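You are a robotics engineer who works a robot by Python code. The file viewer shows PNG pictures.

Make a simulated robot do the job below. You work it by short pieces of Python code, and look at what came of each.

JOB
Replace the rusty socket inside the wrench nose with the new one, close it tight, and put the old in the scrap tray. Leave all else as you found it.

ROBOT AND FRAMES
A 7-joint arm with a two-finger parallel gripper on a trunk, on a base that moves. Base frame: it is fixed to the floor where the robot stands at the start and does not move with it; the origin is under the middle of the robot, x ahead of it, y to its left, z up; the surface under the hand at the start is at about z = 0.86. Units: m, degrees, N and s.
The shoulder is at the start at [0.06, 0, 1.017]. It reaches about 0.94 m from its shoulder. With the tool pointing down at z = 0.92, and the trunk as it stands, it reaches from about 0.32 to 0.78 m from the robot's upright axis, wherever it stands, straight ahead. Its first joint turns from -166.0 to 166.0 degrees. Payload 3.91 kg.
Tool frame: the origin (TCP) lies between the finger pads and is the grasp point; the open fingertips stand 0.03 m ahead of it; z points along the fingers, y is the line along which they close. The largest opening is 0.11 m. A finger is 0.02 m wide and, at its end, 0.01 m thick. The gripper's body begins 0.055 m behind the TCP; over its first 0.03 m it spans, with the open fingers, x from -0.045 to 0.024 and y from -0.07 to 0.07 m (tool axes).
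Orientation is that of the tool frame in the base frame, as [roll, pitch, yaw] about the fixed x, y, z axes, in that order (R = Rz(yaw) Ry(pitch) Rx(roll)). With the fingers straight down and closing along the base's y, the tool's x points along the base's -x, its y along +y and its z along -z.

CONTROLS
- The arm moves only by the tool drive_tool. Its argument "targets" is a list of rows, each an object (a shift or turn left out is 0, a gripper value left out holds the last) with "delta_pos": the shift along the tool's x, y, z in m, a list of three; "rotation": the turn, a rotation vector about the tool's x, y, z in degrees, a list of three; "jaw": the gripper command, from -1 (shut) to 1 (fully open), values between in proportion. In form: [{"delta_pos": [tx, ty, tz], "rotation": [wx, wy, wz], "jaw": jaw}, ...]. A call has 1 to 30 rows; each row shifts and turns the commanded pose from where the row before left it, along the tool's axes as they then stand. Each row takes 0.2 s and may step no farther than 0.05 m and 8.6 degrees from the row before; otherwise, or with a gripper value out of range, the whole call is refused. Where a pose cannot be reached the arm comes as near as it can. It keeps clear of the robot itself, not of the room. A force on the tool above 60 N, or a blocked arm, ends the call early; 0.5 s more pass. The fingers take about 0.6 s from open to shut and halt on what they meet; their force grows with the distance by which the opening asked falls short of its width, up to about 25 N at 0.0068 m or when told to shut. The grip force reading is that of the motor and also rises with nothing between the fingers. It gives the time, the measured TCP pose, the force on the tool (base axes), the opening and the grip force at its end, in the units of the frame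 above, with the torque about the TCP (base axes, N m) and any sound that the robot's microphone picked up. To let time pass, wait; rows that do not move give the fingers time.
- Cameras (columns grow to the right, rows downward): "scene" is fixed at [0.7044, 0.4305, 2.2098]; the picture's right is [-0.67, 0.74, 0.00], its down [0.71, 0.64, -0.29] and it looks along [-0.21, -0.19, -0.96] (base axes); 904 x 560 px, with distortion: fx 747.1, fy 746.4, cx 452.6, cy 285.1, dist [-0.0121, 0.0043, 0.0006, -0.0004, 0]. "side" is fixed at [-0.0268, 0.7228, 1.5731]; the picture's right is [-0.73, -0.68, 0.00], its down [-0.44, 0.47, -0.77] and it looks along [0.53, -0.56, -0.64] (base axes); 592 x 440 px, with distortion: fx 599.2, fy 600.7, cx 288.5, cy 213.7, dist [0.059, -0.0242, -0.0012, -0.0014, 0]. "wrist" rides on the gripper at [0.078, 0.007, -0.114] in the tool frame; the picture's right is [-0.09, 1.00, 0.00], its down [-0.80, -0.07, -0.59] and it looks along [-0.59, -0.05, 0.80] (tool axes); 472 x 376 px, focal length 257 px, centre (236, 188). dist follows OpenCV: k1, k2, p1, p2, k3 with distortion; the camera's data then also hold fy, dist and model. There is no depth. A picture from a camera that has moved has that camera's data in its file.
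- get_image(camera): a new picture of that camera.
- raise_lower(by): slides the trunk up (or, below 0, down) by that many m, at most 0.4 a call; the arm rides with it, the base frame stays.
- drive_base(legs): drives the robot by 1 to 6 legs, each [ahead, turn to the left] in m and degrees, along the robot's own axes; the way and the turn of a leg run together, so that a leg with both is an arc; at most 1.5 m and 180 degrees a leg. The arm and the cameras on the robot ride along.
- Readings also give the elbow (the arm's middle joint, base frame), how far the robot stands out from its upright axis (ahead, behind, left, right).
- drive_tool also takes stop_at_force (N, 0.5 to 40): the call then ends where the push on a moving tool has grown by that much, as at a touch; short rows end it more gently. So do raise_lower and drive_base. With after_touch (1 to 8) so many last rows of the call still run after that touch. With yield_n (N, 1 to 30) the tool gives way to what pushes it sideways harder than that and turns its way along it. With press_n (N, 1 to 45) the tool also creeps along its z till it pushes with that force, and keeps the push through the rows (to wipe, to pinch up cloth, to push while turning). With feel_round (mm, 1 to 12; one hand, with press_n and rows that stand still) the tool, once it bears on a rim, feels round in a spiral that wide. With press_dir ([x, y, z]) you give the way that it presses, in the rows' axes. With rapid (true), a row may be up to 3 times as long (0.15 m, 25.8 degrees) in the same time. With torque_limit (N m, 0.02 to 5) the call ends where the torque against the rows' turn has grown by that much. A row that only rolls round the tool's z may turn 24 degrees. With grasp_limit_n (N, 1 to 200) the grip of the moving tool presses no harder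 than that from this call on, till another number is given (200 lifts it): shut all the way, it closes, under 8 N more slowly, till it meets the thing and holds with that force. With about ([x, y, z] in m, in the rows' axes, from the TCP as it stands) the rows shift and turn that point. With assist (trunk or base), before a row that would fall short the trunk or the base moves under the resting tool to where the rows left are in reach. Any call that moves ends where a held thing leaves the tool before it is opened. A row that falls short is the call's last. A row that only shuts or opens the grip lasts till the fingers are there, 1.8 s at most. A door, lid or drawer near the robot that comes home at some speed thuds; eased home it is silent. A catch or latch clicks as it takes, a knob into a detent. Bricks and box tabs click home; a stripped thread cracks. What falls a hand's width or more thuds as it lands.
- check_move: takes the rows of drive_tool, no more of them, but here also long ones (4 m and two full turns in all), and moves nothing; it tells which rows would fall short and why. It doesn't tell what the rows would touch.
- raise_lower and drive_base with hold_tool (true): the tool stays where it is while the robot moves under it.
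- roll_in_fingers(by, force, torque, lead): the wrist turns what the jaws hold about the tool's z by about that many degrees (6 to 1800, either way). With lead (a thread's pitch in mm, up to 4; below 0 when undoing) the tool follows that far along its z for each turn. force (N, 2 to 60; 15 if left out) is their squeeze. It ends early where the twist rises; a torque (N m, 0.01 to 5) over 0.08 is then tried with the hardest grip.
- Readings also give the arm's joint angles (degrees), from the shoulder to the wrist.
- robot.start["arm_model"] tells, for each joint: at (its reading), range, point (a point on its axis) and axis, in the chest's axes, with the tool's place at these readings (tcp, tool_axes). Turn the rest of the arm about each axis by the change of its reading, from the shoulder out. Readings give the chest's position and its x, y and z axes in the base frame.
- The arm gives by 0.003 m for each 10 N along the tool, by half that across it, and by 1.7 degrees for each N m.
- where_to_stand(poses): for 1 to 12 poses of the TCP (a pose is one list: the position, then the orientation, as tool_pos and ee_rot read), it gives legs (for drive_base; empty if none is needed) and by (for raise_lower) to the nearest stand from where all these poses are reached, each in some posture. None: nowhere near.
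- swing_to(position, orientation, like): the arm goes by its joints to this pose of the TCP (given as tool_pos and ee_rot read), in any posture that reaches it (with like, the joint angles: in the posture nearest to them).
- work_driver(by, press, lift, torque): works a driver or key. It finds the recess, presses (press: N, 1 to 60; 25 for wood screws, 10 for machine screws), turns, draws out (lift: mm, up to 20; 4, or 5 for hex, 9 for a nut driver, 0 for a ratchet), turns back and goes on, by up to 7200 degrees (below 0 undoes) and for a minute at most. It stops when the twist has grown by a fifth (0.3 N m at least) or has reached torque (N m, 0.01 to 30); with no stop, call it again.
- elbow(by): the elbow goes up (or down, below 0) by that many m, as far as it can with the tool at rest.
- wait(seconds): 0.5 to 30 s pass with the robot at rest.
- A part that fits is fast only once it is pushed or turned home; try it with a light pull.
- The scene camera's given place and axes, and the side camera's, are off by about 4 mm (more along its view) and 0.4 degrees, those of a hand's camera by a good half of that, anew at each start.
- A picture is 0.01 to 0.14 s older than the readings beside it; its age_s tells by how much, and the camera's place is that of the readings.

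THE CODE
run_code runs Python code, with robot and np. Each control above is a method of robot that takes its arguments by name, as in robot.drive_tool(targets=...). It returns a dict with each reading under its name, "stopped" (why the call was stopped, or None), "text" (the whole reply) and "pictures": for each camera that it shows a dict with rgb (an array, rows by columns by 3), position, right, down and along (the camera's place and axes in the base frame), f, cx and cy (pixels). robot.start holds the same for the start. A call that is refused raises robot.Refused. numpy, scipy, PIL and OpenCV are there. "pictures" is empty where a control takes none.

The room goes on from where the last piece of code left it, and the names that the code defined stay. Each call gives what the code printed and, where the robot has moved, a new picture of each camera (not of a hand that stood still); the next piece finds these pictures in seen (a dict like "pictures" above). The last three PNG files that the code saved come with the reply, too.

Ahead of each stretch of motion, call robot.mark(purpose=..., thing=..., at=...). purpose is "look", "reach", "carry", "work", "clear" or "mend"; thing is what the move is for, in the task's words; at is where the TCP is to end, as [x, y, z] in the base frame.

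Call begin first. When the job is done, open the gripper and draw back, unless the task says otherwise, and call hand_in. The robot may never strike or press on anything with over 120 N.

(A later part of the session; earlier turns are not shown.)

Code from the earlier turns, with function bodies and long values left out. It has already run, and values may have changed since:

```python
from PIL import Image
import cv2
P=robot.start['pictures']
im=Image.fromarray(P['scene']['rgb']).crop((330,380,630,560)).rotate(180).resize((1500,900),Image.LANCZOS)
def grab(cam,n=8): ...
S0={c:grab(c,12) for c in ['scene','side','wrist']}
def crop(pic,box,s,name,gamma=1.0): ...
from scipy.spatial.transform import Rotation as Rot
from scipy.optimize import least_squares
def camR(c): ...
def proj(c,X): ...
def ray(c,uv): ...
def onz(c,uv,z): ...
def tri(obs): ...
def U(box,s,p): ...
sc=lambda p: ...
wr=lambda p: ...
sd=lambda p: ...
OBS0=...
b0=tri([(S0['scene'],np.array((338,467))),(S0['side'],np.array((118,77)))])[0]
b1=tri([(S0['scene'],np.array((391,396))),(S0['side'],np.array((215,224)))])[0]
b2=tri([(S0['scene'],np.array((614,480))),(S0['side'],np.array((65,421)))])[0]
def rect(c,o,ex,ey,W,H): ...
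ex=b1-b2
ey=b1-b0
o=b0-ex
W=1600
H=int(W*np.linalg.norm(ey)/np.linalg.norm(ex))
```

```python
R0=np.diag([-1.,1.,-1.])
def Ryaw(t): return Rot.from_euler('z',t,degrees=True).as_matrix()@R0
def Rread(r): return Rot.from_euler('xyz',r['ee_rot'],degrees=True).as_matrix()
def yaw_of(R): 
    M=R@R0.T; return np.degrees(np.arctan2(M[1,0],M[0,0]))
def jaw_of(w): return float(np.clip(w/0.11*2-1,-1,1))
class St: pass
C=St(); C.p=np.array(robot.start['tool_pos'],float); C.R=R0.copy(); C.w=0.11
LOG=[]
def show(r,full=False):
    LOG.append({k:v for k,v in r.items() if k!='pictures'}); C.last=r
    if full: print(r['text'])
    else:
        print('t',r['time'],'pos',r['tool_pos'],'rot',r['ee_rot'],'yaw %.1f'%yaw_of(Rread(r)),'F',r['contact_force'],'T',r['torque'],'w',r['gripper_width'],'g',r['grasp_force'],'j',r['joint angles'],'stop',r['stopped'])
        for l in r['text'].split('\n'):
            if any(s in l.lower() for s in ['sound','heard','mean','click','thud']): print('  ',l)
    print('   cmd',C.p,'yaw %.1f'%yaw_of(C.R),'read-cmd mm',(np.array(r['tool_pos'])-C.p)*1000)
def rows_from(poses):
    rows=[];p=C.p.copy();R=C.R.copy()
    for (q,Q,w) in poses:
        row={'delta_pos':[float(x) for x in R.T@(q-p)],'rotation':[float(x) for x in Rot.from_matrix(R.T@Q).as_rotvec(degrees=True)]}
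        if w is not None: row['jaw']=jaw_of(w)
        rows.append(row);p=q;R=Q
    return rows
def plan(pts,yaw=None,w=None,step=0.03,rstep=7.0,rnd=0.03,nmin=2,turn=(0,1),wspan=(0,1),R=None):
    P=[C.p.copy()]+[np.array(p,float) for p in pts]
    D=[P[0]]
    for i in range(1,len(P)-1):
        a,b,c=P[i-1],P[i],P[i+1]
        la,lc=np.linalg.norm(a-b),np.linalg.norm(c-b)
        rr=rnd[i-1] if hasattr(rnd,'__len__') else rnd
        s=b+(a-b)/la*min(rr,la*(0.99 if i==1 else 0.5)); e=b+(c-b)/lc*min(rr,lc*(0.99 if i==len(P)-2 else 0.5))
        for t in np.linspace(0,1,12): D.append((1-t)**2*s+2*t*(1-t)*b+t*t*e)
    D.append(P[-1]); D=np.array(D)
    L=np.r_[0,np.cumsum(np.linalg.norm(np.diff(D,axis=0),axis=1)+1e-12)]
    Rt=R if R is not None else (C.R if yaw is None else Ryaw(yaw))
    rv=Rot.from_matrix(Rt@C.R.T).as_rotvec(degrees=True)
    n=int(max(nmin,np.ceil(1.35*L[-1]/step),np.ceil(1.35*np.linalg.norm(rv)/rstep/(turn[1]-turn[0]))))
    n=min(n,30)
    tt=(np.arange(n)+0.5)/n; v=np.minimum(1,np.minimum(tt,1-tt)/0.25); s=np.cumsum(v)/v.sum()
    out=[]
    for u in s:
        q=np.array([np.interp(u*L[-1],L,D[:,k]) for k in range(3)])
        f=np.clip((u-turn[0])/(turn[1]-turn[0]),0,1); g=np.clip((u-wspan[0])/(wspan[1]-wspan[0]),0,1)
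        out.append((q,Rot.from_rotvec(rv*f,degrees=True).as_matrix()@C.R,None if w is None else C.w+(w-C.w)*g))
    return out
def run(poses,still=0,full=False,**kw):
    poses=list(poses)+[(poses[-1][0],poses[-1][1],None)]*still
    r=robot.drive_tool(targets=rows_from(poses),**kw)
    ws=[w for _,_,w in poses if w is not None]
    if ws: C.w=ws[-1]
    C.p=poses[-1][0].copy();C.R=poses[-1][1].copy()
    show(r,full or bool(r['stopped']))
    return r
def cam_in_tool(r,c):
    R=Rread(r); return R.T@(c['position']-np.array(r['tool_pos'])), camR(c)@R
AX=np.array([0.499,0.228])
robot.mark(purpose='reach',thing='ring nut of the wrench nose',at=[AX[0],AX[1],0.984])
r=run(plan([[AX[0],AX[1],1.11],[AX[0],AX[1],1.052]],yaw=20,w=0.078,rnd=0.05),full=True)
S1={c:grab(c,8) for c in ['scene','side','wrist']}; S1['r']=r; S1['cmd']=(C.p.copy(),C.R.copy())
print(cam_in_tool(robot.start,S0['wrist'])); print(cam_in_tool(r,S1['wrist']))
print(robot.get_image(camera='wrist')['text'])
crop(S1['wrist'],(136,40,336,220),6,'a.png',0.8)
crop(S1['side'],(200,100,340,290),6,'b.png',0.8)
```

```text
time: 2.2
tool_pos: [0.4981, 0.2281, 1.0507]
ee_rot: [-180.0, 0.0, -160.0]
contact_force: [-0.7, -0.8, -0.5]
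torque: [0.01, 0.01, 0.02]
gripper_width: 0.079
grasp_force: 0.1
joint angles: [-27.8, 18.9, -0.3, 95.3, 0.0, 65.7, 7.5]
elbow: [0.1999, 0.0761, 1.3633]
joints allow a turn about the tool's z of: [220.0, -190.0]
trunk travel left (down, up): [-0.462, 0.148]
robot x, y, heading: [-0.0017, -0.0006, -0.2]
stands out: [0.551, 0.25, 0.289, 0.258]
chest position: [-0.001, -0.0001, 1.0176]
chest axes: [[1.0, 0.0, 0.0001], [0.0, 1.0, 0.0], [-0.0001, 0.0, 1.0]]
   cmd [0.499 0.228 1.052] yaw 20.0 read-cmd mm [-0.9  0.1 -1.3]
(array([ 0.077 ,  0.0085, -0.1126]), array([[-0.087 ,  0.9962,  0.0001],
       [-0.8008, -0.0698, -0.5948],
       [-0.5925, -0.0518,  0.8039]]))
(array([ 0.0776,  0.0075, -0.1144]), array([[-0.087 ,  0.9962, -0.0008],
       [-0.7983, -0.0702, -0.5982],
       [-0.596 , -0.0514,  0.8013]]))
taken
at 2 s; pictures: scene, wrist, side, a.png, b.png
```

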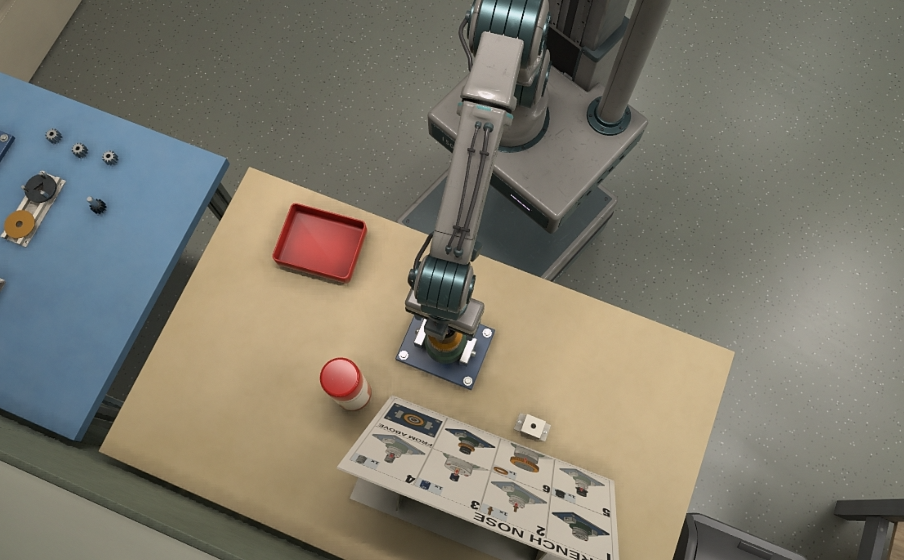

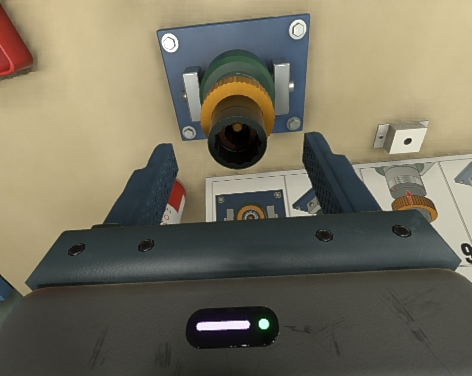

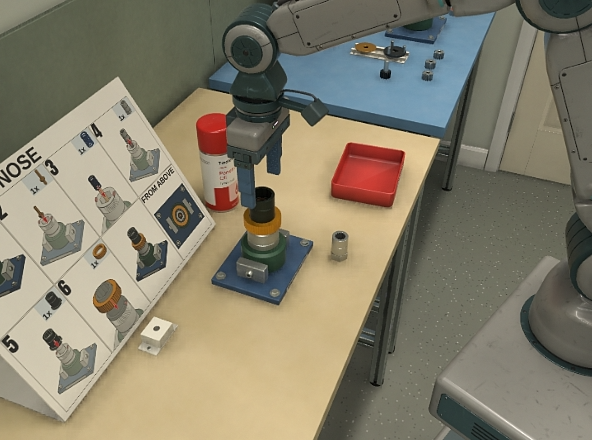

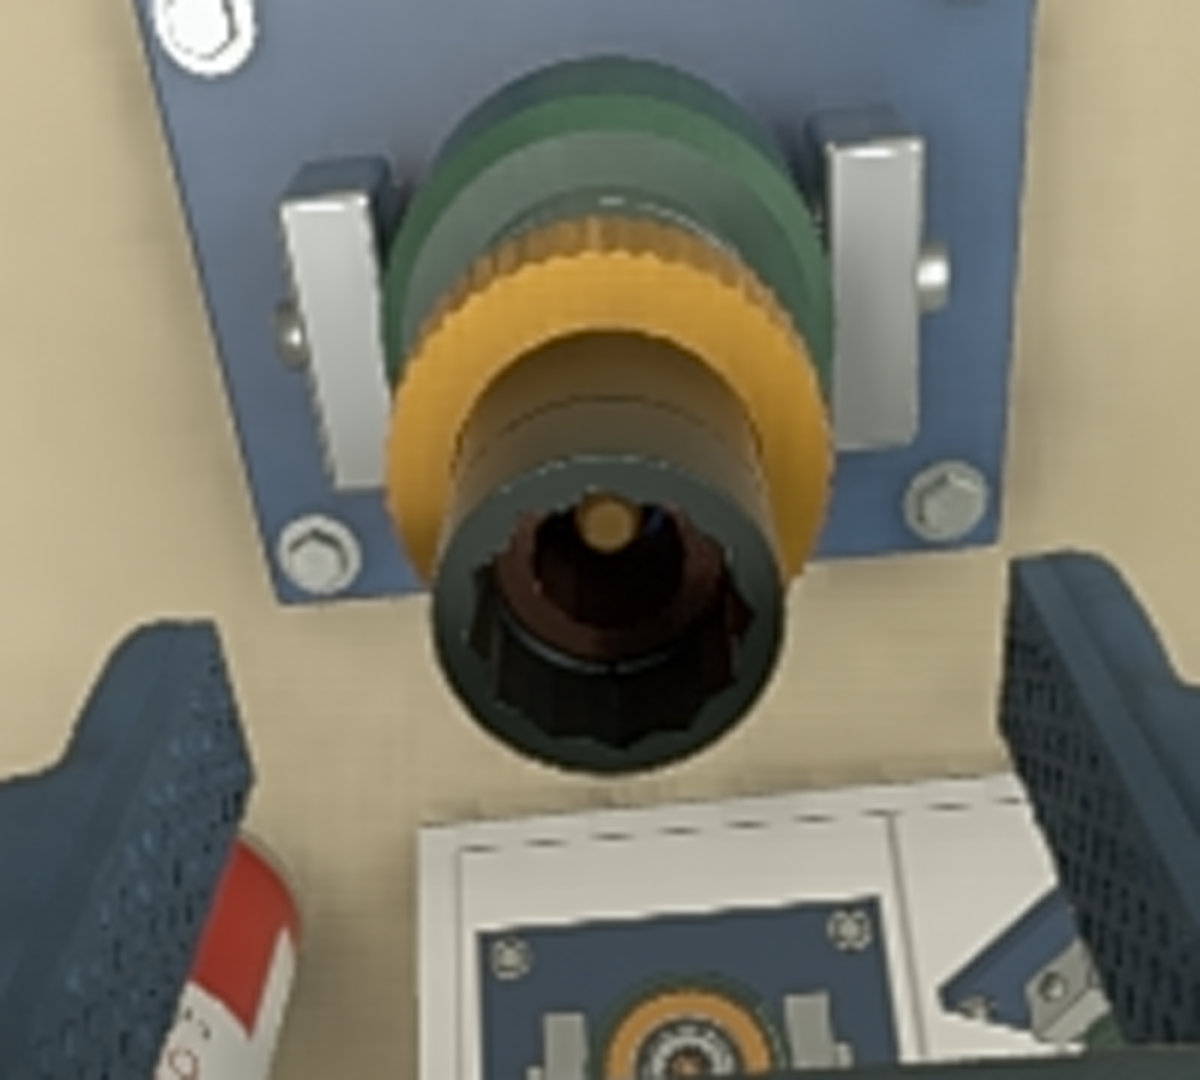

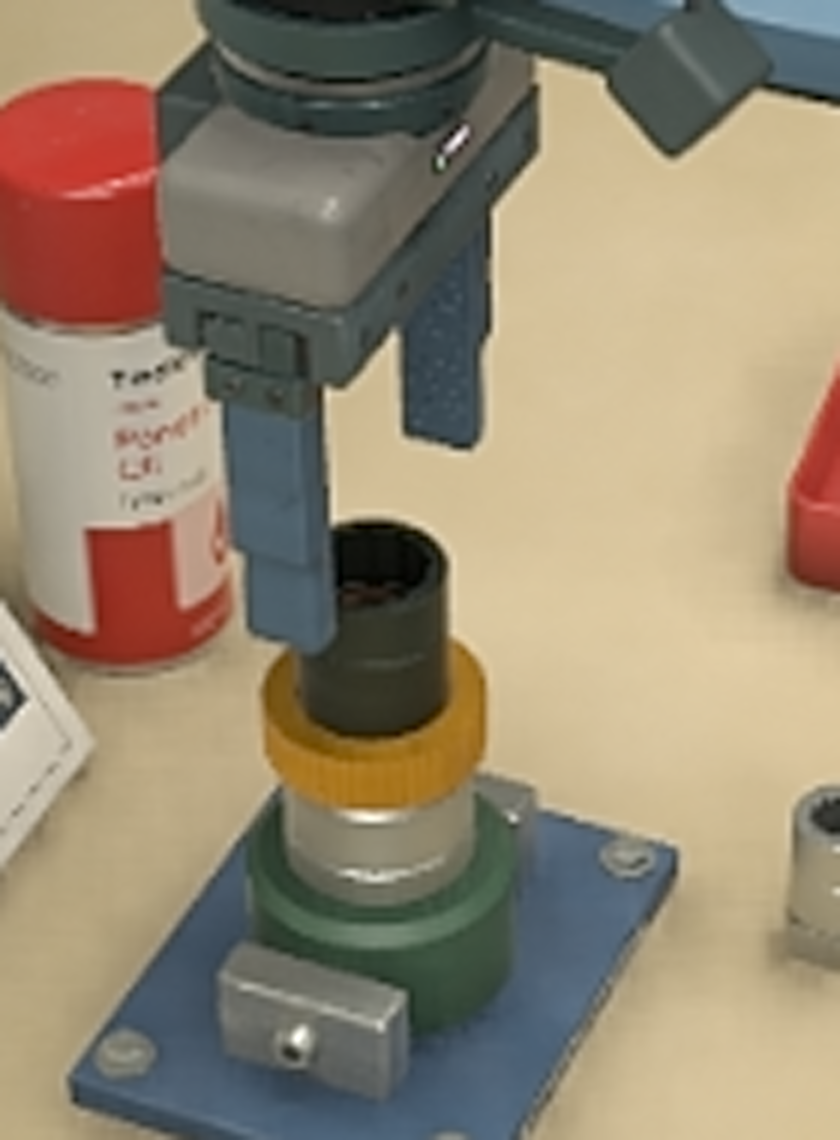

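```python
from scipy.ndimage import map_coordinates, gaussian_filter
from PIL import ImageDraw
def circ(cen,r,ang):
    a=np.radians(ang); return np.stack([cen[0]+r*np.cos(a),cen[1]+r*np.sin(a),np.full(len(a),cen[2])],1)
def edges(pic,c,cen,r,ang,span=2.5,minstr=4):
    ang=np.array(ang,float)
    uv=proj(c,circ(cen,r,ang)); t=proj(c,circ(cen,r,ang+0.5))-uv; t/=np.linalg.norm(t,axis=1)[:,None]; n=np.stack([t[:,1],-t[:,0]],1)
    im=pic['f32'] if 'f32' in pic else pic['rgb'].astype(float)
    s=np.arange(-span-0.5,span+0.51,0.1); out=[]
    P=uv[:,None,:]+s[None,:,None]*n[:,None,:]-0.5
    prof=np.stack([map_coordinates(im[...,k],[P[...,1],P[...,0]],order=3,mode='nearest') for k in range(3)],-1)
    g=np.linalg.norm(prof[:,10:]-prof[:,:-10],axis=2); ss=s[5:-5]
    for i in range(len(uv)):
        j=g[i].argmax()
        if 0<j<len(ss)-1 and g[i,j]>minstr: out.append(uv[i]+ss[j]*n[i])
    return np.array(out)
def rays(c,uv):
    K=np.array([[c['f'],0,c['cx']],[0,c.get('fy',c['f']),c['cy']],[0,0,1]])
    n=cv2.undistortPoints(np.array(uv,float).reshape(-1,1,2),K,np.array(c.get('dist',np.zeros(5)),float))[:,0]
    return np.c_[n,np.ones(len(n))]@camR(c)
def onzs(c,uv,z):
    d=rays(c,uv); return c['position']+d*((z-c['position'][2])/d[:,2])[:,None]
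def cres(c,uv,cen,r):
    X=onzs(c,uv,cen[2]); dep=(np.array(cen)-c['position'])@camR(c)[2]
    return (np.linalg.norm(X[:,:2]-np.array(cen)[:2],axis=1)-r)*c['f']/dep
def fitc(c,uv,z):
    X=onzs(c,uv,z)[:,:2]
    A=np.c_[2*X,np.ones(len(X))]; s=np.linalg.lstsq(A,(X**2).sum(1),rcond=None)[0]
    x0=[s[0],s[1],np.sqrt(s[2]+s[0]**2+s[1]**2)]
    r=least_squares(lambda p:(np.linalg.norm(X-p[:2],axis=1)-p[2])*1000,x0,loss='soft_l1',f_scale=0.2,x_scale=1e-3)
    return r.x,np.std(r.fun)
def snap(pic,c,seed,z,ang,span=1.8):
    p,_=fitc(c,seed,z)
    for i in range(2):
        e=edges(pic,c,(p[0],p[1],z),p[2],ang,span); p,sg=fitc(c,e,z)
    return e,p,sg
def overlay(pic,box,s,name,sets,gamma=0.8,rad=1.5):
    im=crop(pic,box,s,None,gamma); d=ImageDraw.Draw(im)
    cols=['red','lime','cyan','magenta','yellow','blue','white']
    for k,uv in enumerate(sets):
        for u,v in np.atleast_2d(uv):
            x,y=(u-box[0])*s,(v-box[1])*s; d.ellipse([x-rad,y-rad,x+rad,y+rad],fill=cols[k%7])
    if name: im.save(name)
    return im
w1=lambda p:U((136,40),6,p); s1=lambda p:U((200,100),6,p)
E={}
E['w1top']=snap(S1['wrist'],S1['wrist'],[w1(p) for p in [(432,615),(787,615),(610,455),(610,776)]],1.011,np.arange(0,360,5))
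E['w1ring']=snap(S1['wrist'],S1['wrist'],[w1(p) for p in [(386,470),(833,450),(610,251),(425,580),(797,575)]],0.969,np.arange(75,325,5),1.3)
E['w0top']=snap(S0['wrist'],S0['wrist'],[wr(p) for p in [(803,860),(1086,815),(965,703),(930,967)]],1.011,np.arange(0,360,5),1.3)
E['w0ring']=snap(S0['wrist'],S0['wrist'],[wr(p) for p in [(692,780),(1064,700),(890,565),(800,910)]],0.969,np.arange(115,355,5),1.3)
E['s0top']=snap(S0['side'],S0['side'],[sd(p) for p in [(391,160),(598,157),(495,92),(495,221)]],1.011,np.arange(-140,50,8),1.2)
E['s0ring']=snap(S0['side'],S0['side'],[sd(p) for p in [(348,325),(650,320),(500,420),(390,257),(605,252)]],0.969,np.r_[np.arange(0,45,6),np.arange(-135,-92,6),np.arange(80,190,6)],1.2)
E['s0rb']=snap(S0['side'],S0['side'],[sd(p) for p in [(352,385),(648,378),(500,479),(400,452),(600,448)]],0.953,np.arange(50,220,6),1.2)
for k,v in E.items(): print(k,len(v[0]),v[1],v[2])
overlay(S1['wrist'],(146,10,326,180),6,'a.png',[E['w1top'][0],E['w1ring'][0]])
overlay(S0['side'],(230,175,300,260),12,'b.png',[E['s0top'][0],E['s0ring'][0],E['s0rb'][0]])
overlay(S0['wrist'],(100,10,380,190),5,'c.png',[E['w0top'][0],E['w0ring'][0]])
```

```text
w1top 72 [0.4986 0.2301 0.0196] 0.2461537657285469
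w1ring 46 [0.4992 0.2305 0.0295] 0.2807035032083267
w0top 72 [0.5    0.2298 0.0195] 0.3834078485300359
w0ring 44 [0.5003 0.2301 0.0293] 0.4381603854083503
s0top 24 [0.4955 0.2251 0.0198] 0.204417252536696
s0ring 35 [0.4969 0.2238 0.0293] 0.3443704604888477
s0rb 29 [0.4964 0.2242 0.0296] 0.8304932818470129
at 2 s; pictures: a.png, b.png, c.png
```

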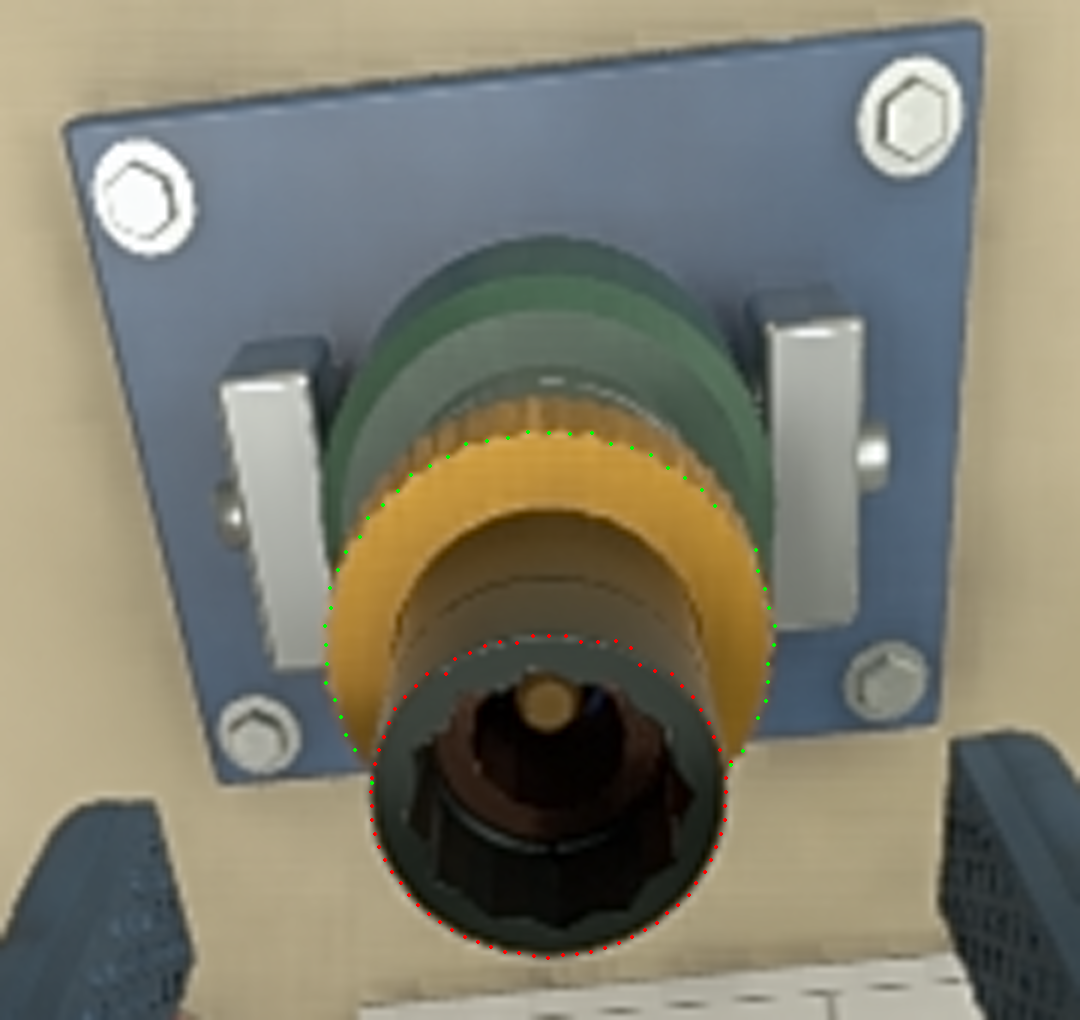

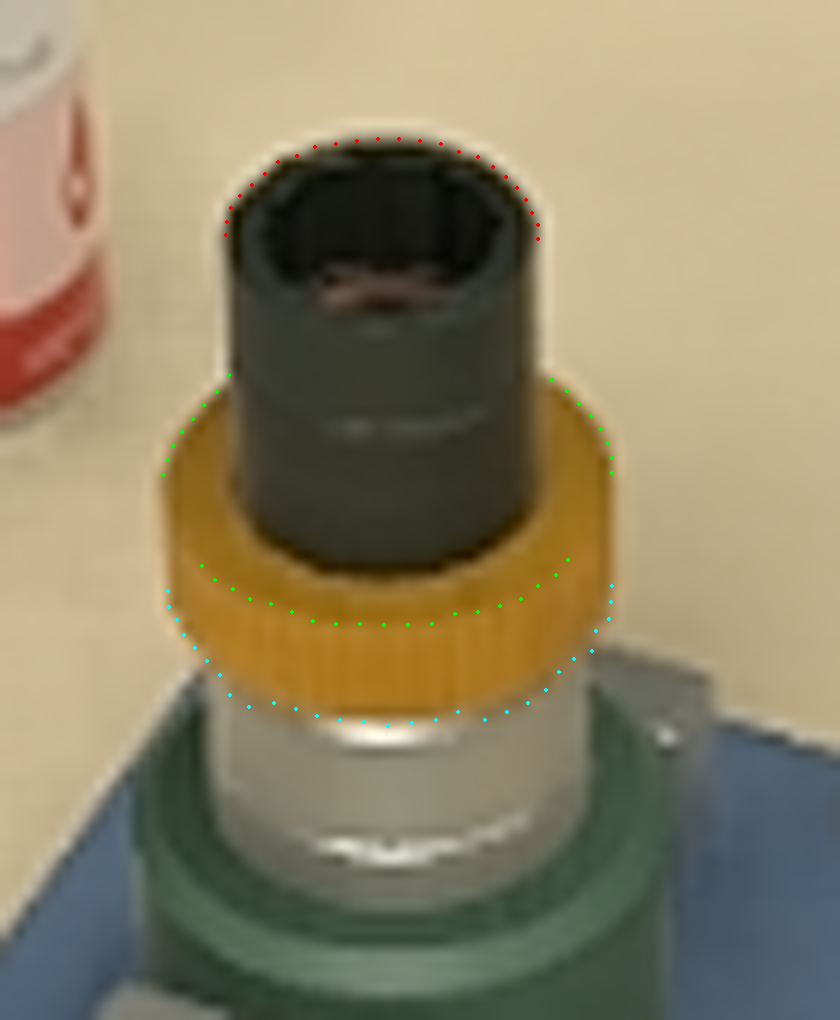

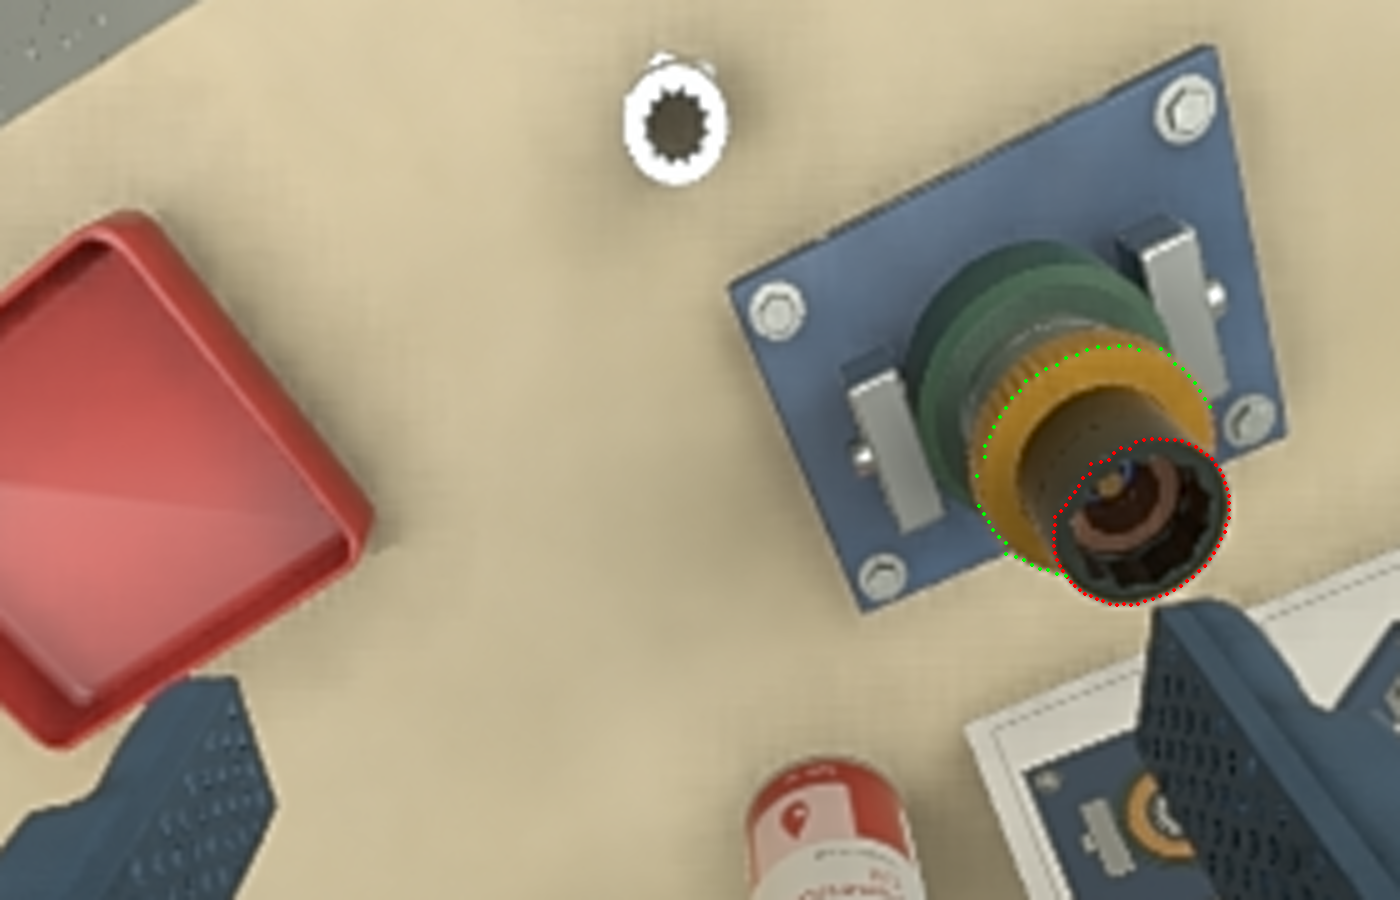

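```python
tc0=np.array([0.0775,0.0075,-0.1138]); Rc0=camR({'right':[-0.087,0.9962,0],'down':[-0.7995,-0.070,-0.5965],'along':[-0.5942,-0.0516,0.8026]})
def mk(base,pos,R):
    c={k:v for k,v in base.items() if k in('f','fy','cx','cy','dist')}; c['position']=np.array(pos); c['right'],c['down'],c['along']=R; return c
def dR(v): return Rot.from_rotvec(v,degrees=True).as_matrix()
w1b=lambda p:U((146,10),6,p); w0b=lambda p:U((100,10),5,p)
VIEWS=[dict(name='w0',p=np.array([0.4588,0.1252,1.1866]),R=R0,pts={k:OBS0[k]['wrist'] for k in 'ABCD'}|{'new':OBS0['new']['wrist']},circ={'top':E['w0top'][0],'ring':E['w0ring'][0]}),
 dict(name='w1',p=np.array([0.4985,0.2282,1.0513]),R=Ryaw(20),pts=dict(A=w1b((144,197)),B=w1b((910,117)),C=w1b((886,681)),D=w1b((259,734))),circ={'top':E['w1top'][0],'ring':E['w1ring'][0]})]
FING=[(0.11,[w0b((236,678)),w0b((275,803)),w0b((1153,606)),w0b((1136,738))]),(0.0785,[w1((214,621)),w1((254,778)),w1((1010,559)),w1((999,724))])]
names=['ax','ay','yaw','hl','hs','zb','ztop','rtop','zring','rring','zrb','nx','ny','nz','fx','fz','fw']
g0=np.array([499,229,20,63,48,873,1011,19.5,969,29.4,953,420,128,908,10,30,0.])
def unpack(x):
    g=dict(zip(names,x[:len(names)])); i=len(names)
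    cams={}
    for n in['scene','side']:
        cams[n]=mk(S0[n],S0[n]['position']+x[i:i+3]/1000,camR(S0[n])@dR(x[i+3:i+6])); i+=6
    tc=tc0+x[i:i+3]/1000; Rc=Rc0@dR(x[i+3:i+6]); i+=6
    T={}
    for v in VIEWS:
        p=v['p']+x[i:i+3]/1000; R=dR(x[i+3:i+6])@v['R']; i+=6
        T[v['name']]=(p,R); cams[v['name']]=mk(S0['wrist'],p+R@tc,Rc@R.T)
    a=np.radians(g['yaw']); u=np.array([np.cos(a),np.sin(a),0]); w=np.array([-np.sin(a),np.cos(a),0]); o=np.array([g['ax'],g['ay'],g['zb']])
    pts=dict(A=o-u*g['hs']-w*g['hl'],B=o-u*g['hs']+w*g['hl'],C=o+u*g['hs']+w*g['hl'],D=o+u*g['hs']-w*g['hl'],top=np.array([g['ax'],g['ay'],g['ztop']]),new=np.array([g['nx'],g['ny'],g['nz']]))
    pts={k:v/1000 for k,v in pts.items()}
    ci={k:(np.array([g['ax'],g['ay'],g[z]])/1000,g[r]/1000) for k,z,r in[('top','ztop','rtop'),('ring','zring','rring'),('rb','zrb','rring')]}
    return g,cams,tc,Rc,T,pts,ci
def res(x,verbose=False):
    g,cams,tc,Rc,T,pts,ci=unpack(x); out={}; i=len(names)
    out['pri']=np.r_[x[i:i+12]/np.array([4,4,5,.3,.3,.3]*2),x[i+12:i+18]/np.array([1.8,1.8,1.8,.2,.2,.2]),x[i+18:]/np.array([.5,.5,.5,.06,.06,.06]*len(VIEWS)),(g['fx']-10)/1,(g['fz']-30)/0.7,g['fw']/1]
    for n in['scene','side']:
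        out[n]=np.concatenate([proj(cams[n],pts[k])[0]-o[n] for k,o in OBS0.items() if n in o])/0.3
    for k,e in[('top','s0top'),('ring','s0ring'),('rb','s0rb')]: out[e]=cres(cams['side'],E[e][0],*ci[k])/0.8
    for v in VIEWS:
        c=cams[v['name']]
        if v['pts']: out[v['name']]=np.concatenate([proj(c,pts[k])[0]-uv for k,uv in v['pts'].items()])/0.25
        for k,e in v['circ'].items(): out[v['name']+k]=cres(c,e,*ci[k])/0.9
    ct=mk(S0['wrist'],tc,Rc)
    for j,(w,uv) in enumerate(FING):
        h=w*500+g['fw']/2; X=np.array([[g['fx'],-h,g['fz']],[-g['fx'],-h,g['fz']],[g['fx'],h,g['fz']],[-g['fx'],h,g['fz']]])/1000
        out['f%d'%j]=(proj(ct,X)-np.array(uv)).ravel()/0.5
    if verbose:
        for k,v in out.items(): print(k,'rms %.2f'%np.sqrt(np.mean(v**2)),np.round(v,1) if len(v)<13 else '')
    return np.concatenate(list(out.values()))
def BA():
    global G,CAMS,TC,RC,TT,PTS,CI
    x0=np.r_[g0,np.zeros(18+6*len(VIEWS))]
    s=least_squares(res,x0,loss='soft_l1'); res(s.x,True)
    sd_=np.sqrt(np.diag(np.linalg.inv(s.jac.T@s.jac)))
    G,CAMS,TC,RC,TT,PTS,CI=unpack(s.x)
    print({k:'%.1f+-%.1f'%(G[k],sd_[i]) for i,k in enumerate(names)}); print(np.round(s.x[len(names):].reshape(-1,6),2))
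BA()
for n,(p,R) in TT.items(): print(n,p,PTS['top']-p)
```

```text
pri rms 0.53 
scene rms 0.29 [-0.   0.2 -0.5 -0.3  0.6  0.  -0.2  0.3 -0.2  0.1  0.3 -0.4]
side rms 0.35 [-0.1 -0.3  0.   0.2 -0.   0.3 -0.5 -0.8 -0.1  0.2]
s0top rms 0.19 
s0ring rms 0.28 
s0rb rms 0.65 
w0 rms 0.41 [ 0.2 -0.3  0.4 -0.2 -1.1  0.3  0.2 -0.1 -0.1  0.2]
w0top rms 0.37 
w0ring rms 0.40 
w1 rms 0.24 [-0.2  0.4  0.3  0.  -0.4  0.1 -0.1  0.1]
w1top rms 0.41 
w1ring rms 0.40 
f0 rms 0.66 [-0.7  0.   0.2  0.6  0.7 -0.2 -0.2  1.4]
f1 rms 0.60 [ 0.4  0.3  0.4 -0.9 -0.2  0.  -0.6 -1.1]
{'ax': '499.3+-1.0', 'ay': '227.5+-0.6', 'yaw': '20.2+-0.1', 'hl': '62.8+-0.3', 'hs': '47.8+-0.2', 'zb': '874.0+-2.1', 'ztop': '1010.0+-1.8', 'rtop': '19.7+-0.1', 'zring': '969.3+-1.9', 'rring': '29.4+-0.2', 'zrb': '952.1+-1.9', 'nx': '420.7+-0.9', 'ny': '125.8+-0.6', 'nz': '906.9+-2.2', 'fx': '9.3+-0.2', 'fz': '30.0+-0.7', 'fw': '2.1+-0.9'}
[[-0.13 -0.37  1.5   0.04 -0.09 -0.13]
 [ 0.78  1.58  0.87 -0.02 -0.03 -0.22]
 [ 0.78 -1.82  0.47 -0.15  0.02 -0.  ]
 [-0.19  0.31 -0.08  0.01  0.01  0.  ]
 [ 0.18 -0.33  0.06 -0.02 -0.02 -0.  ]]
w0 [0.4586 0.1255 1.1865] [ 0.0407  0.102  -0.1766]
w1 [0.4987 0.2279 1.0514] [ 0.0006 -0.0004 -0.0414]
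at 2 s; pictures: none, as the robot has not moved
```

```python
AX=np.array([0.4996,0.2276])
robot.mark(purpose='reach',thing='ring nut of the wrench nose',at=[AX[0],AX[1],0.984])
r=run(plan([[AX[0],AX[1],0.984]],w=0.068,step=0.02))
def snapall(r,n=6,cams=('scene','side','wrist')):
    S={c:grab(c,n) for c in cams}; S['r']={k:v for k,v in r.items() if k!='pictures'}; S['cmd']=(C.p.copy(),C.R.copy()); return S
S2=snapall(r)
def wcam(p,R): return mk(S0['wrist'],np.array(p)+R@TC,RC@R.T)
def tcp_from_cam(S): 
    return S['wrist']['position']-Rread(S['r'])@tc0
print(tcp_from_cam(S2))
c=wcam(C.p+np.array([-0.0003,-0.0001,-0.0006]),C.R)
A=np.arange(0,360,6)
overlay(S2['wrist'],(136,20,346,280),5,'a.png',[proj(c,circ(*CI['top'],A)),proj(c,circ(*CI['ring'],A)),proj(c,[PTS[k] for k in 'ABCD'])])
crop(S2['side'],(210,130,330,290),7,'b.png',0.8)
```

```text
t 3.6 pos [0.4993, 0.2266, 0.9835] rot [-180.0, 0.0, -160.0] yaw 20.0 F [-0.3, 0.3, 0.3] T [0.0, 0.01, -0.01] w 0.0688 g 0.1 j [-27.5, 22.9, -0.1, 101.0, 0.0, 56.0, 7.5] stop None
   cmd [0.4996 0.2276 0.984 ] yaw 20.0 read-cmd mm [-0.3 -1.  -0.5]
[0.4995 0.2278 0.9832]
at 4 s; pictures: scene, wrist, side, a.png, b.png
```

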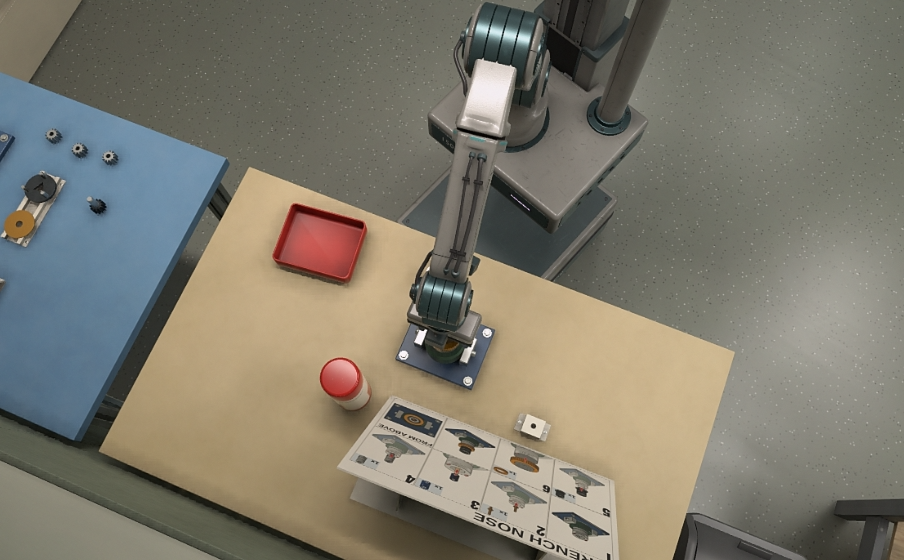

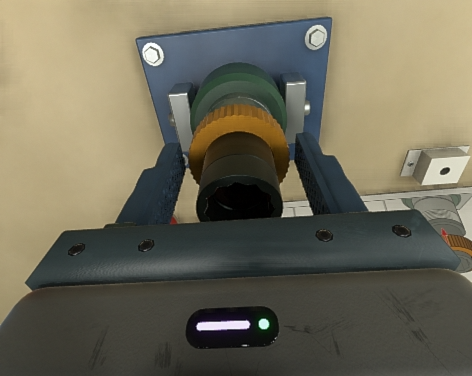

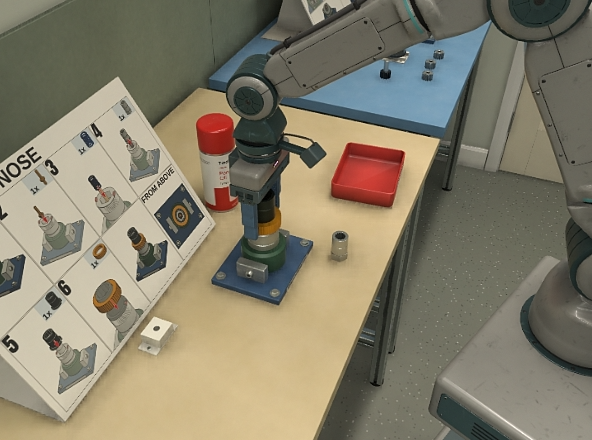

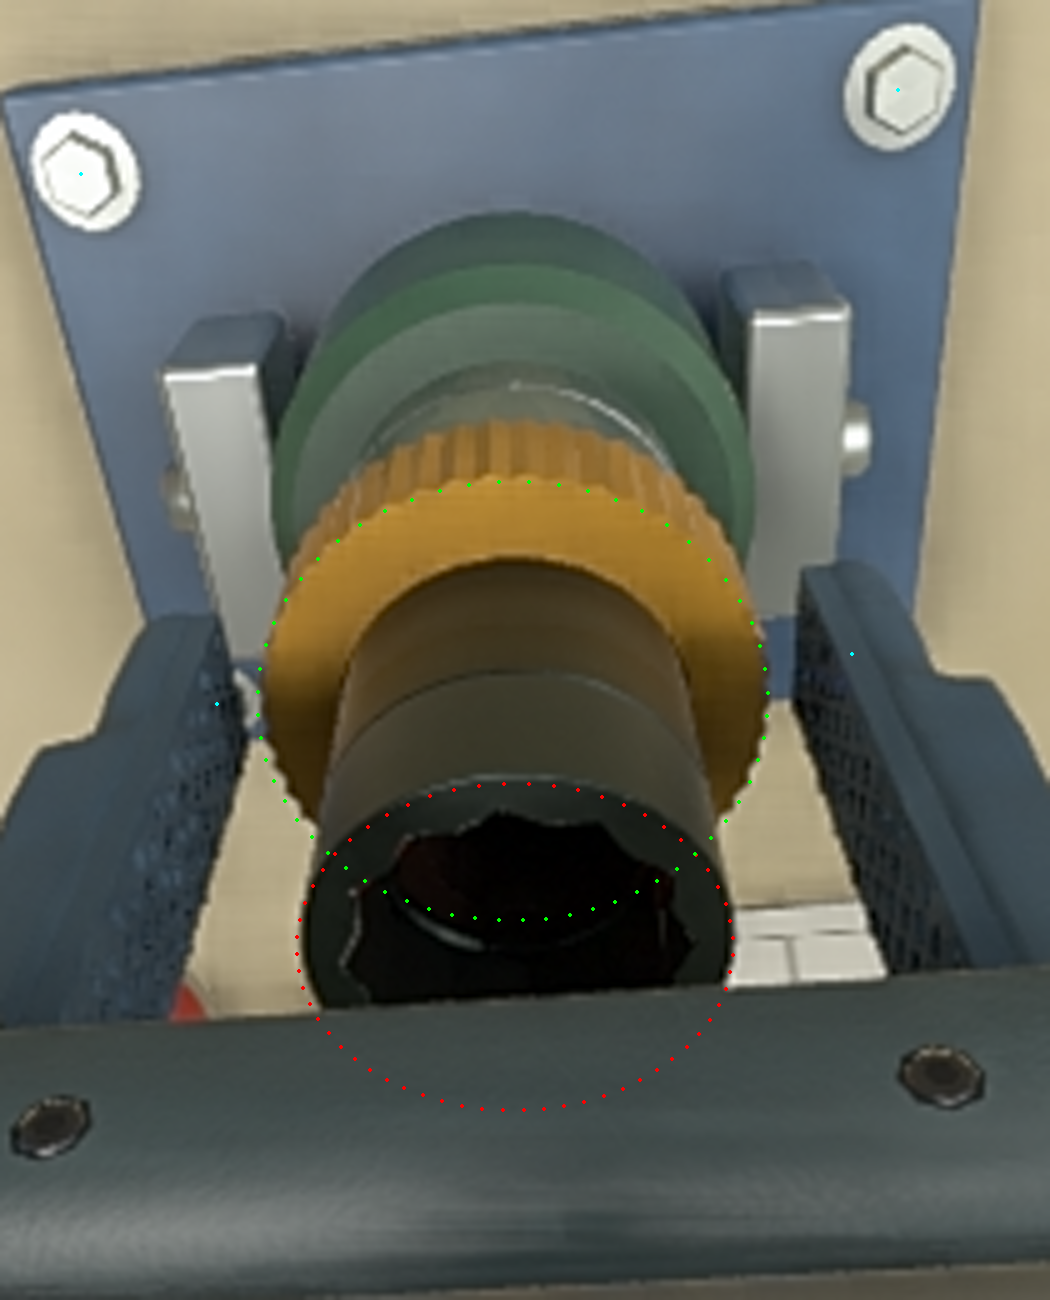

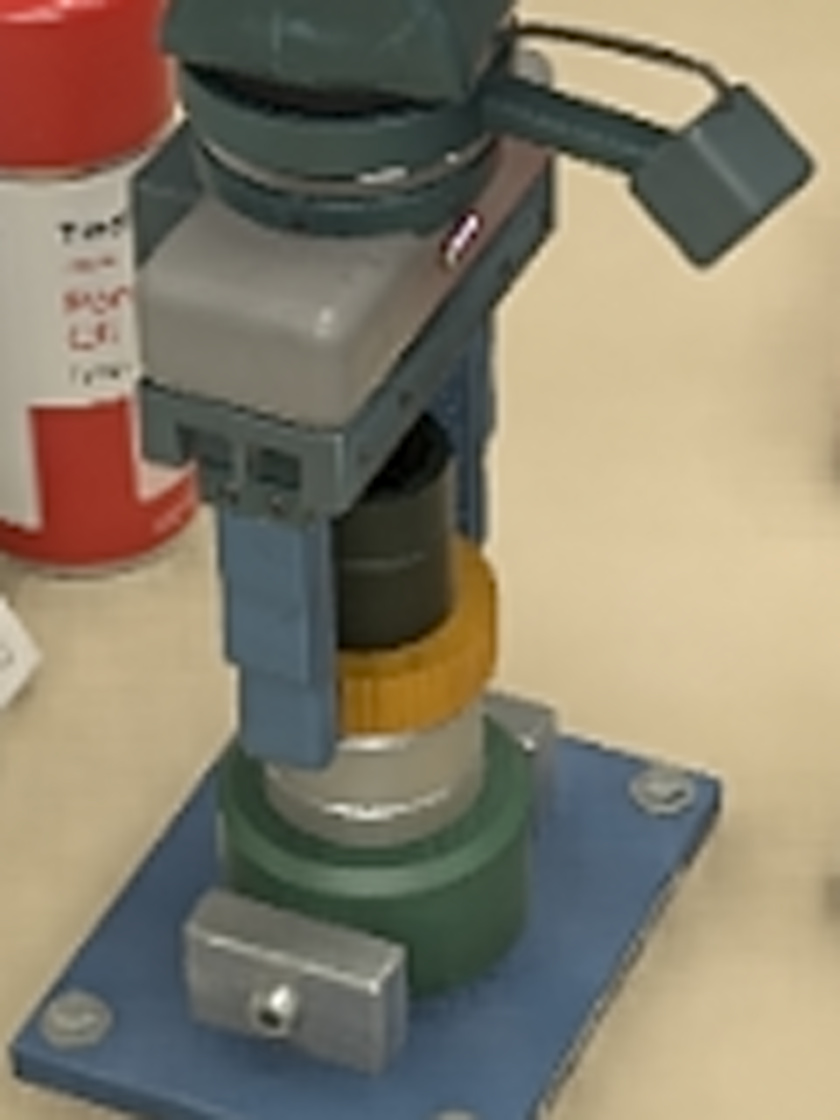

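```python
w2=lambda p:U((136,20),5,p)
c=wcam(C.p+np.array([-0.0003,-0.0003,-0.0006]),C.R)
E['w2top']=snap(S2['wrist'],c,[w2(p) for p in [(300,940),(734,930),(516,776),(318,1005)]],1.010,np.arange(20+75,20+290,4),1.3)
E['w2ring']=snap(S2['wrist'],c,[w2(p) for p in [(262,700),(770,690),(516,478),(310,835),(728,815)]],0.9693,np.arange(20+60,20+305,4),1.3)
print(E['w2top'][1:],E['w2ring'][1:])
VIEWS.append(dict(name='w2',p=C.p+np.array([-0.0003,-0.0002,-0.0006]),R=C.R.copy(),pts=dict(A=w2((85,172)),B=w2((900,87))),circ={'top':E['w2top'][0],'ring':E['w2ring'][0]}))
BA()
for n,(p,R) in TT.items(): print(n,p,PTS['top']-p)
d=(PTS['top']-TT['w2'][0])[:2]
AX=AX+np.clip(d,-0.001,0.001)
robot.mark(purpose='work',thing='ring nut of the wrench nose (unscrew)',at=[AX[0],AX[1],0.984])
q=np.array([AX[0],AX[1],0.984])
r=run([(q,C.R,0.06),(q,C.R,0.0)],still=2,full=True)
S3=snapall(r,4)
```

```text
(array([0.4985, 0.2273, 0.0196]), np.float64(0.22615245659012503)) (array([0.4984, 0.2273, 0.0291]), np.float64(0.29112576339302937))
pri rms 0.52 
scene rms 0.31 [-0.   0.2 -0.4 -0.3  0.6  0.1 -0.2  0.3 -0.1  0.   0.3 -0.4]
side rms 0.38 [-0.1 -0.4  0.   0.1  0.   0.3 -0.5 -0.9 -0.1  0.2]
s0top rms 0.19 
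s0ring rms 0.29 
s0rb rms 0.65 
w0 rms 0.39 [ 0.2 -0.2  0.4 -0.2 -1.   0.3  0.3 -0.1 -0.1  0.3]
w0top rms 0.38 
w0ring rms 0.40 
w1 rms 0.23 [-0.   0.5  0.3  0.  -0.3 -0.   0.1  0.1]
w1top rms 0.41 
w1ring rms 0.41 
w2 rms 0.30 [-0.4 -0.3 -0.1  0.2]
w2top rms 0.56 
w2ring rms 0.56 
f0 rms 0.67 [-0.7  0.   0.2  0.6  0.8 -0.2 -0.2  1.4]
f1 rms 0.59 [ 0.4  0.3  0.4 -1.  -0.2  0.1 -0.6 -1. ]
{'ax': '499.3+-0.9', 'ay': '227.5+-0.4', 'yaw': '20.2+-0.1', 'hl': '62.9+-0.2', 'hs': '47.9+-0.2', 'zb': '873.2+-1.9', 'ztop': '1009.5+-1.6', 'rtop': '19.7+-0.1', 'zring': '968.6+-1.6', 'rring': '29.4+-0.1', 'zrb': '951.4+-1.7', 'nx': '420.6+-0.9', 'ny': '125.7+-0.5', 'nz': '906.2+-2.0', 'fx': '9.3+-0.2', 'fz': '30.0+-0.7', 'fw': '2.1+-0.9'}
[[-0.07 -0.21  2.23  0.03 -0.09 -0.14]
 [ 0.1   2.2   1.34 -0.03 -0.05 -0.23]
 [ 0.73 -1.73  0.52 -0.18  0.02 -0.  ]
 [-0.31  0.35 -0.12  0.02  0.01  0.  ]
 [ 0.04 -0.28 -0.15 -0.   -0.01  0.  ]
 [ 0.25 -0.07  0.25 -0.02 -0.01 -0.01]]
w0 [0.4585 0.1255 1.1865] [ 0.0408  0.102  -0.177 ]
w1 [0.4985 0.2279 1.0512] [ 0.0008 -0.0004 -0.0417]
w2 [0.4995 0.2273 0.9836] [-0.0002  0.0002  0.0258]
time: 5.0
tool_pos: [0.4994, 0.2269, 0.9833]
ee_rot: [-180.0, 0.0, -160.0]
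contact_force: [-0.7, -0.6, 1.0]
mean force: [-0.24, -0.78, 0.47]
torque: [0.17, 0.06, 0.03]
gripper_width: 0.0579
grasp_force: 24.5
joint angles: [-27.6, 22.9, -0.1, 101.0, -0.1, 56.0, 7.5]
elbow: [0.2232, 0.0843, 1.352]
joints allow a turn about the tool's z of: [210.0, -230.0]
trunk travel left (down, up): [-0.462, 0.148]
robot x, y, heading: [-0.0017, -0.0006, -0.2]
stands out: [0.555, 0.25, 0.289, 0.258]
chest position: [-0.0009, 0.0, 1.0176]
chest axes: [[1.0, -0.0001, 0.0], [0.0001, 1.0, -0.0001], [0.0, 0.0001, 1.0]]
   cmd [0.4994 0.2278 0.984 ] yaw 20.0 read-cmd mm [ 0.0352 -0.9114 -0.7   ]
at 5 s; pictures: scene, wrist, side
```

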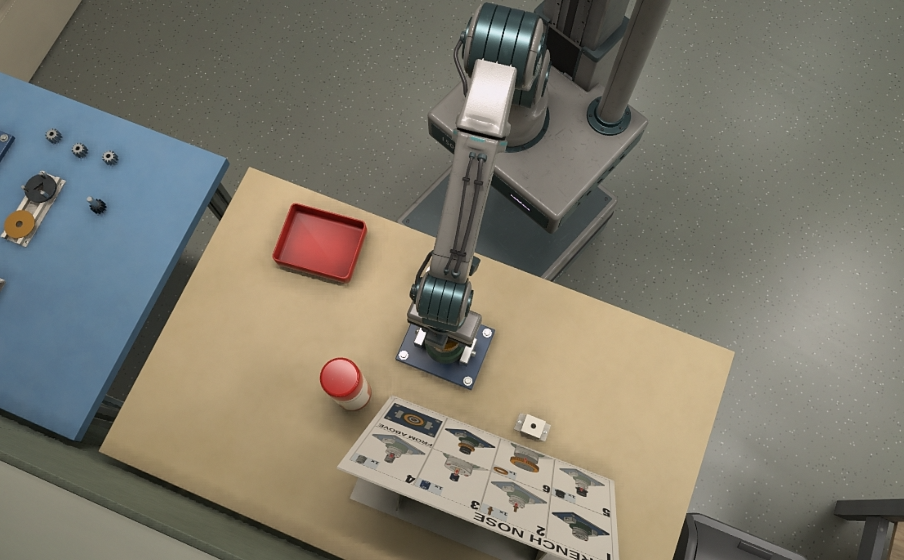

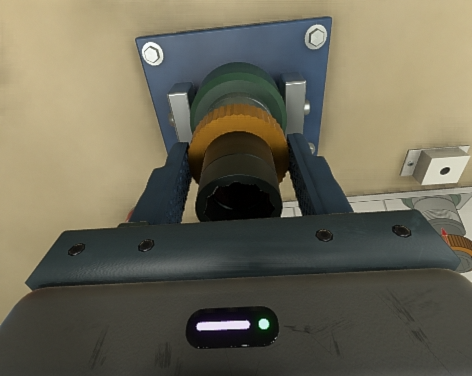

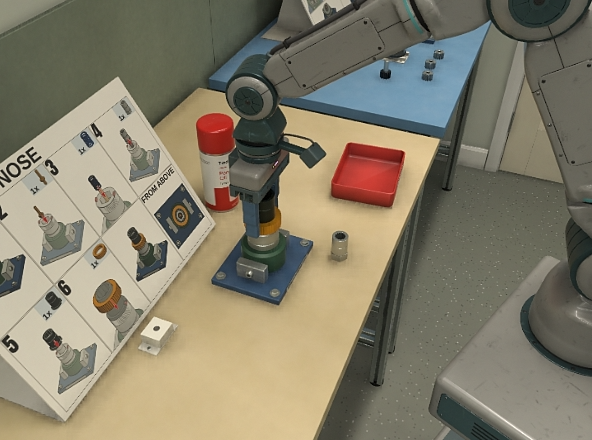

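```python
C.yaw=20.0
def twist(by,dz=0.0,w=None,rstep=20,xy=None,w_end=None):
    n=int(max(1,np.ceil(abs(by)/rstep)))
    if n>3:
        n+=1; v=np.ones(n); v[0]=v[-1]=0.5
    else: v=np.ones(n)
    s=np.cumsum(v)/v.sum(); p0=C.p.copy(); p1=p0+np.array([0,0,dz])
    if xy is not None: p1[:2]=xy
    out=[(p0+(p1-p0)*u,Rot.from_euler('z',by*u,degrees=True).as_matrix()@C.R,w) for u in s]
    return out
print(robot.check_move(targets=rows_from(twist(158,0.001)))['text'])
r=run(twist(6,rstep=3),torque_limit=2.0)
if not r['stopped']:
    r=run(twist(24,0.0001,rstep=8),torque_limit=2.0)
S4=snapall(r,4)
crop(S3['wrist'],(166,80,316,230),6,'a.png',0.8);crop(S4['wrist'],(166,80,316,230),6,'b.png',0.8)
```

```text
every row is in reach
t 5.9 pos [0.4994, 0.2269, 0.9834] rot [-180.0, 0.1, -153.9] yaw 26.1 F [0.1, 0.2, 1.9] T [0.03, -0.03, -0.03] w 0.0579 g 25.2 j [-26.6, 22.9, 1.1, 101.0, -0.7, 56.0, 1.9] stop None
   cmd [0.4994 0.2278 0.984 ] yaw 26.0 read-cmd mm [ 0.0352 -0.9114 -0.6   ]
t 6.8 pos [0.4993, 0.227, 0.9835] rot [-179.9, 0.1, -130.0] yaw 50.0 F [-0.6, -0.6, 1.2] T [0.04, -0.11, -0.05] w 0.0579 g 25.0 j [-22.7, 23.0, 6.1, 101.0, -2.9, 56.1, -20.0] stop None
   cmd [0.4994 0.2278 0.9841] yaw 50.0 read-cmd mm [-0.0648 -0.8114 -0.6   ]
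at 7 s; pictures: scene, wrist, side, a.png, b.png
```

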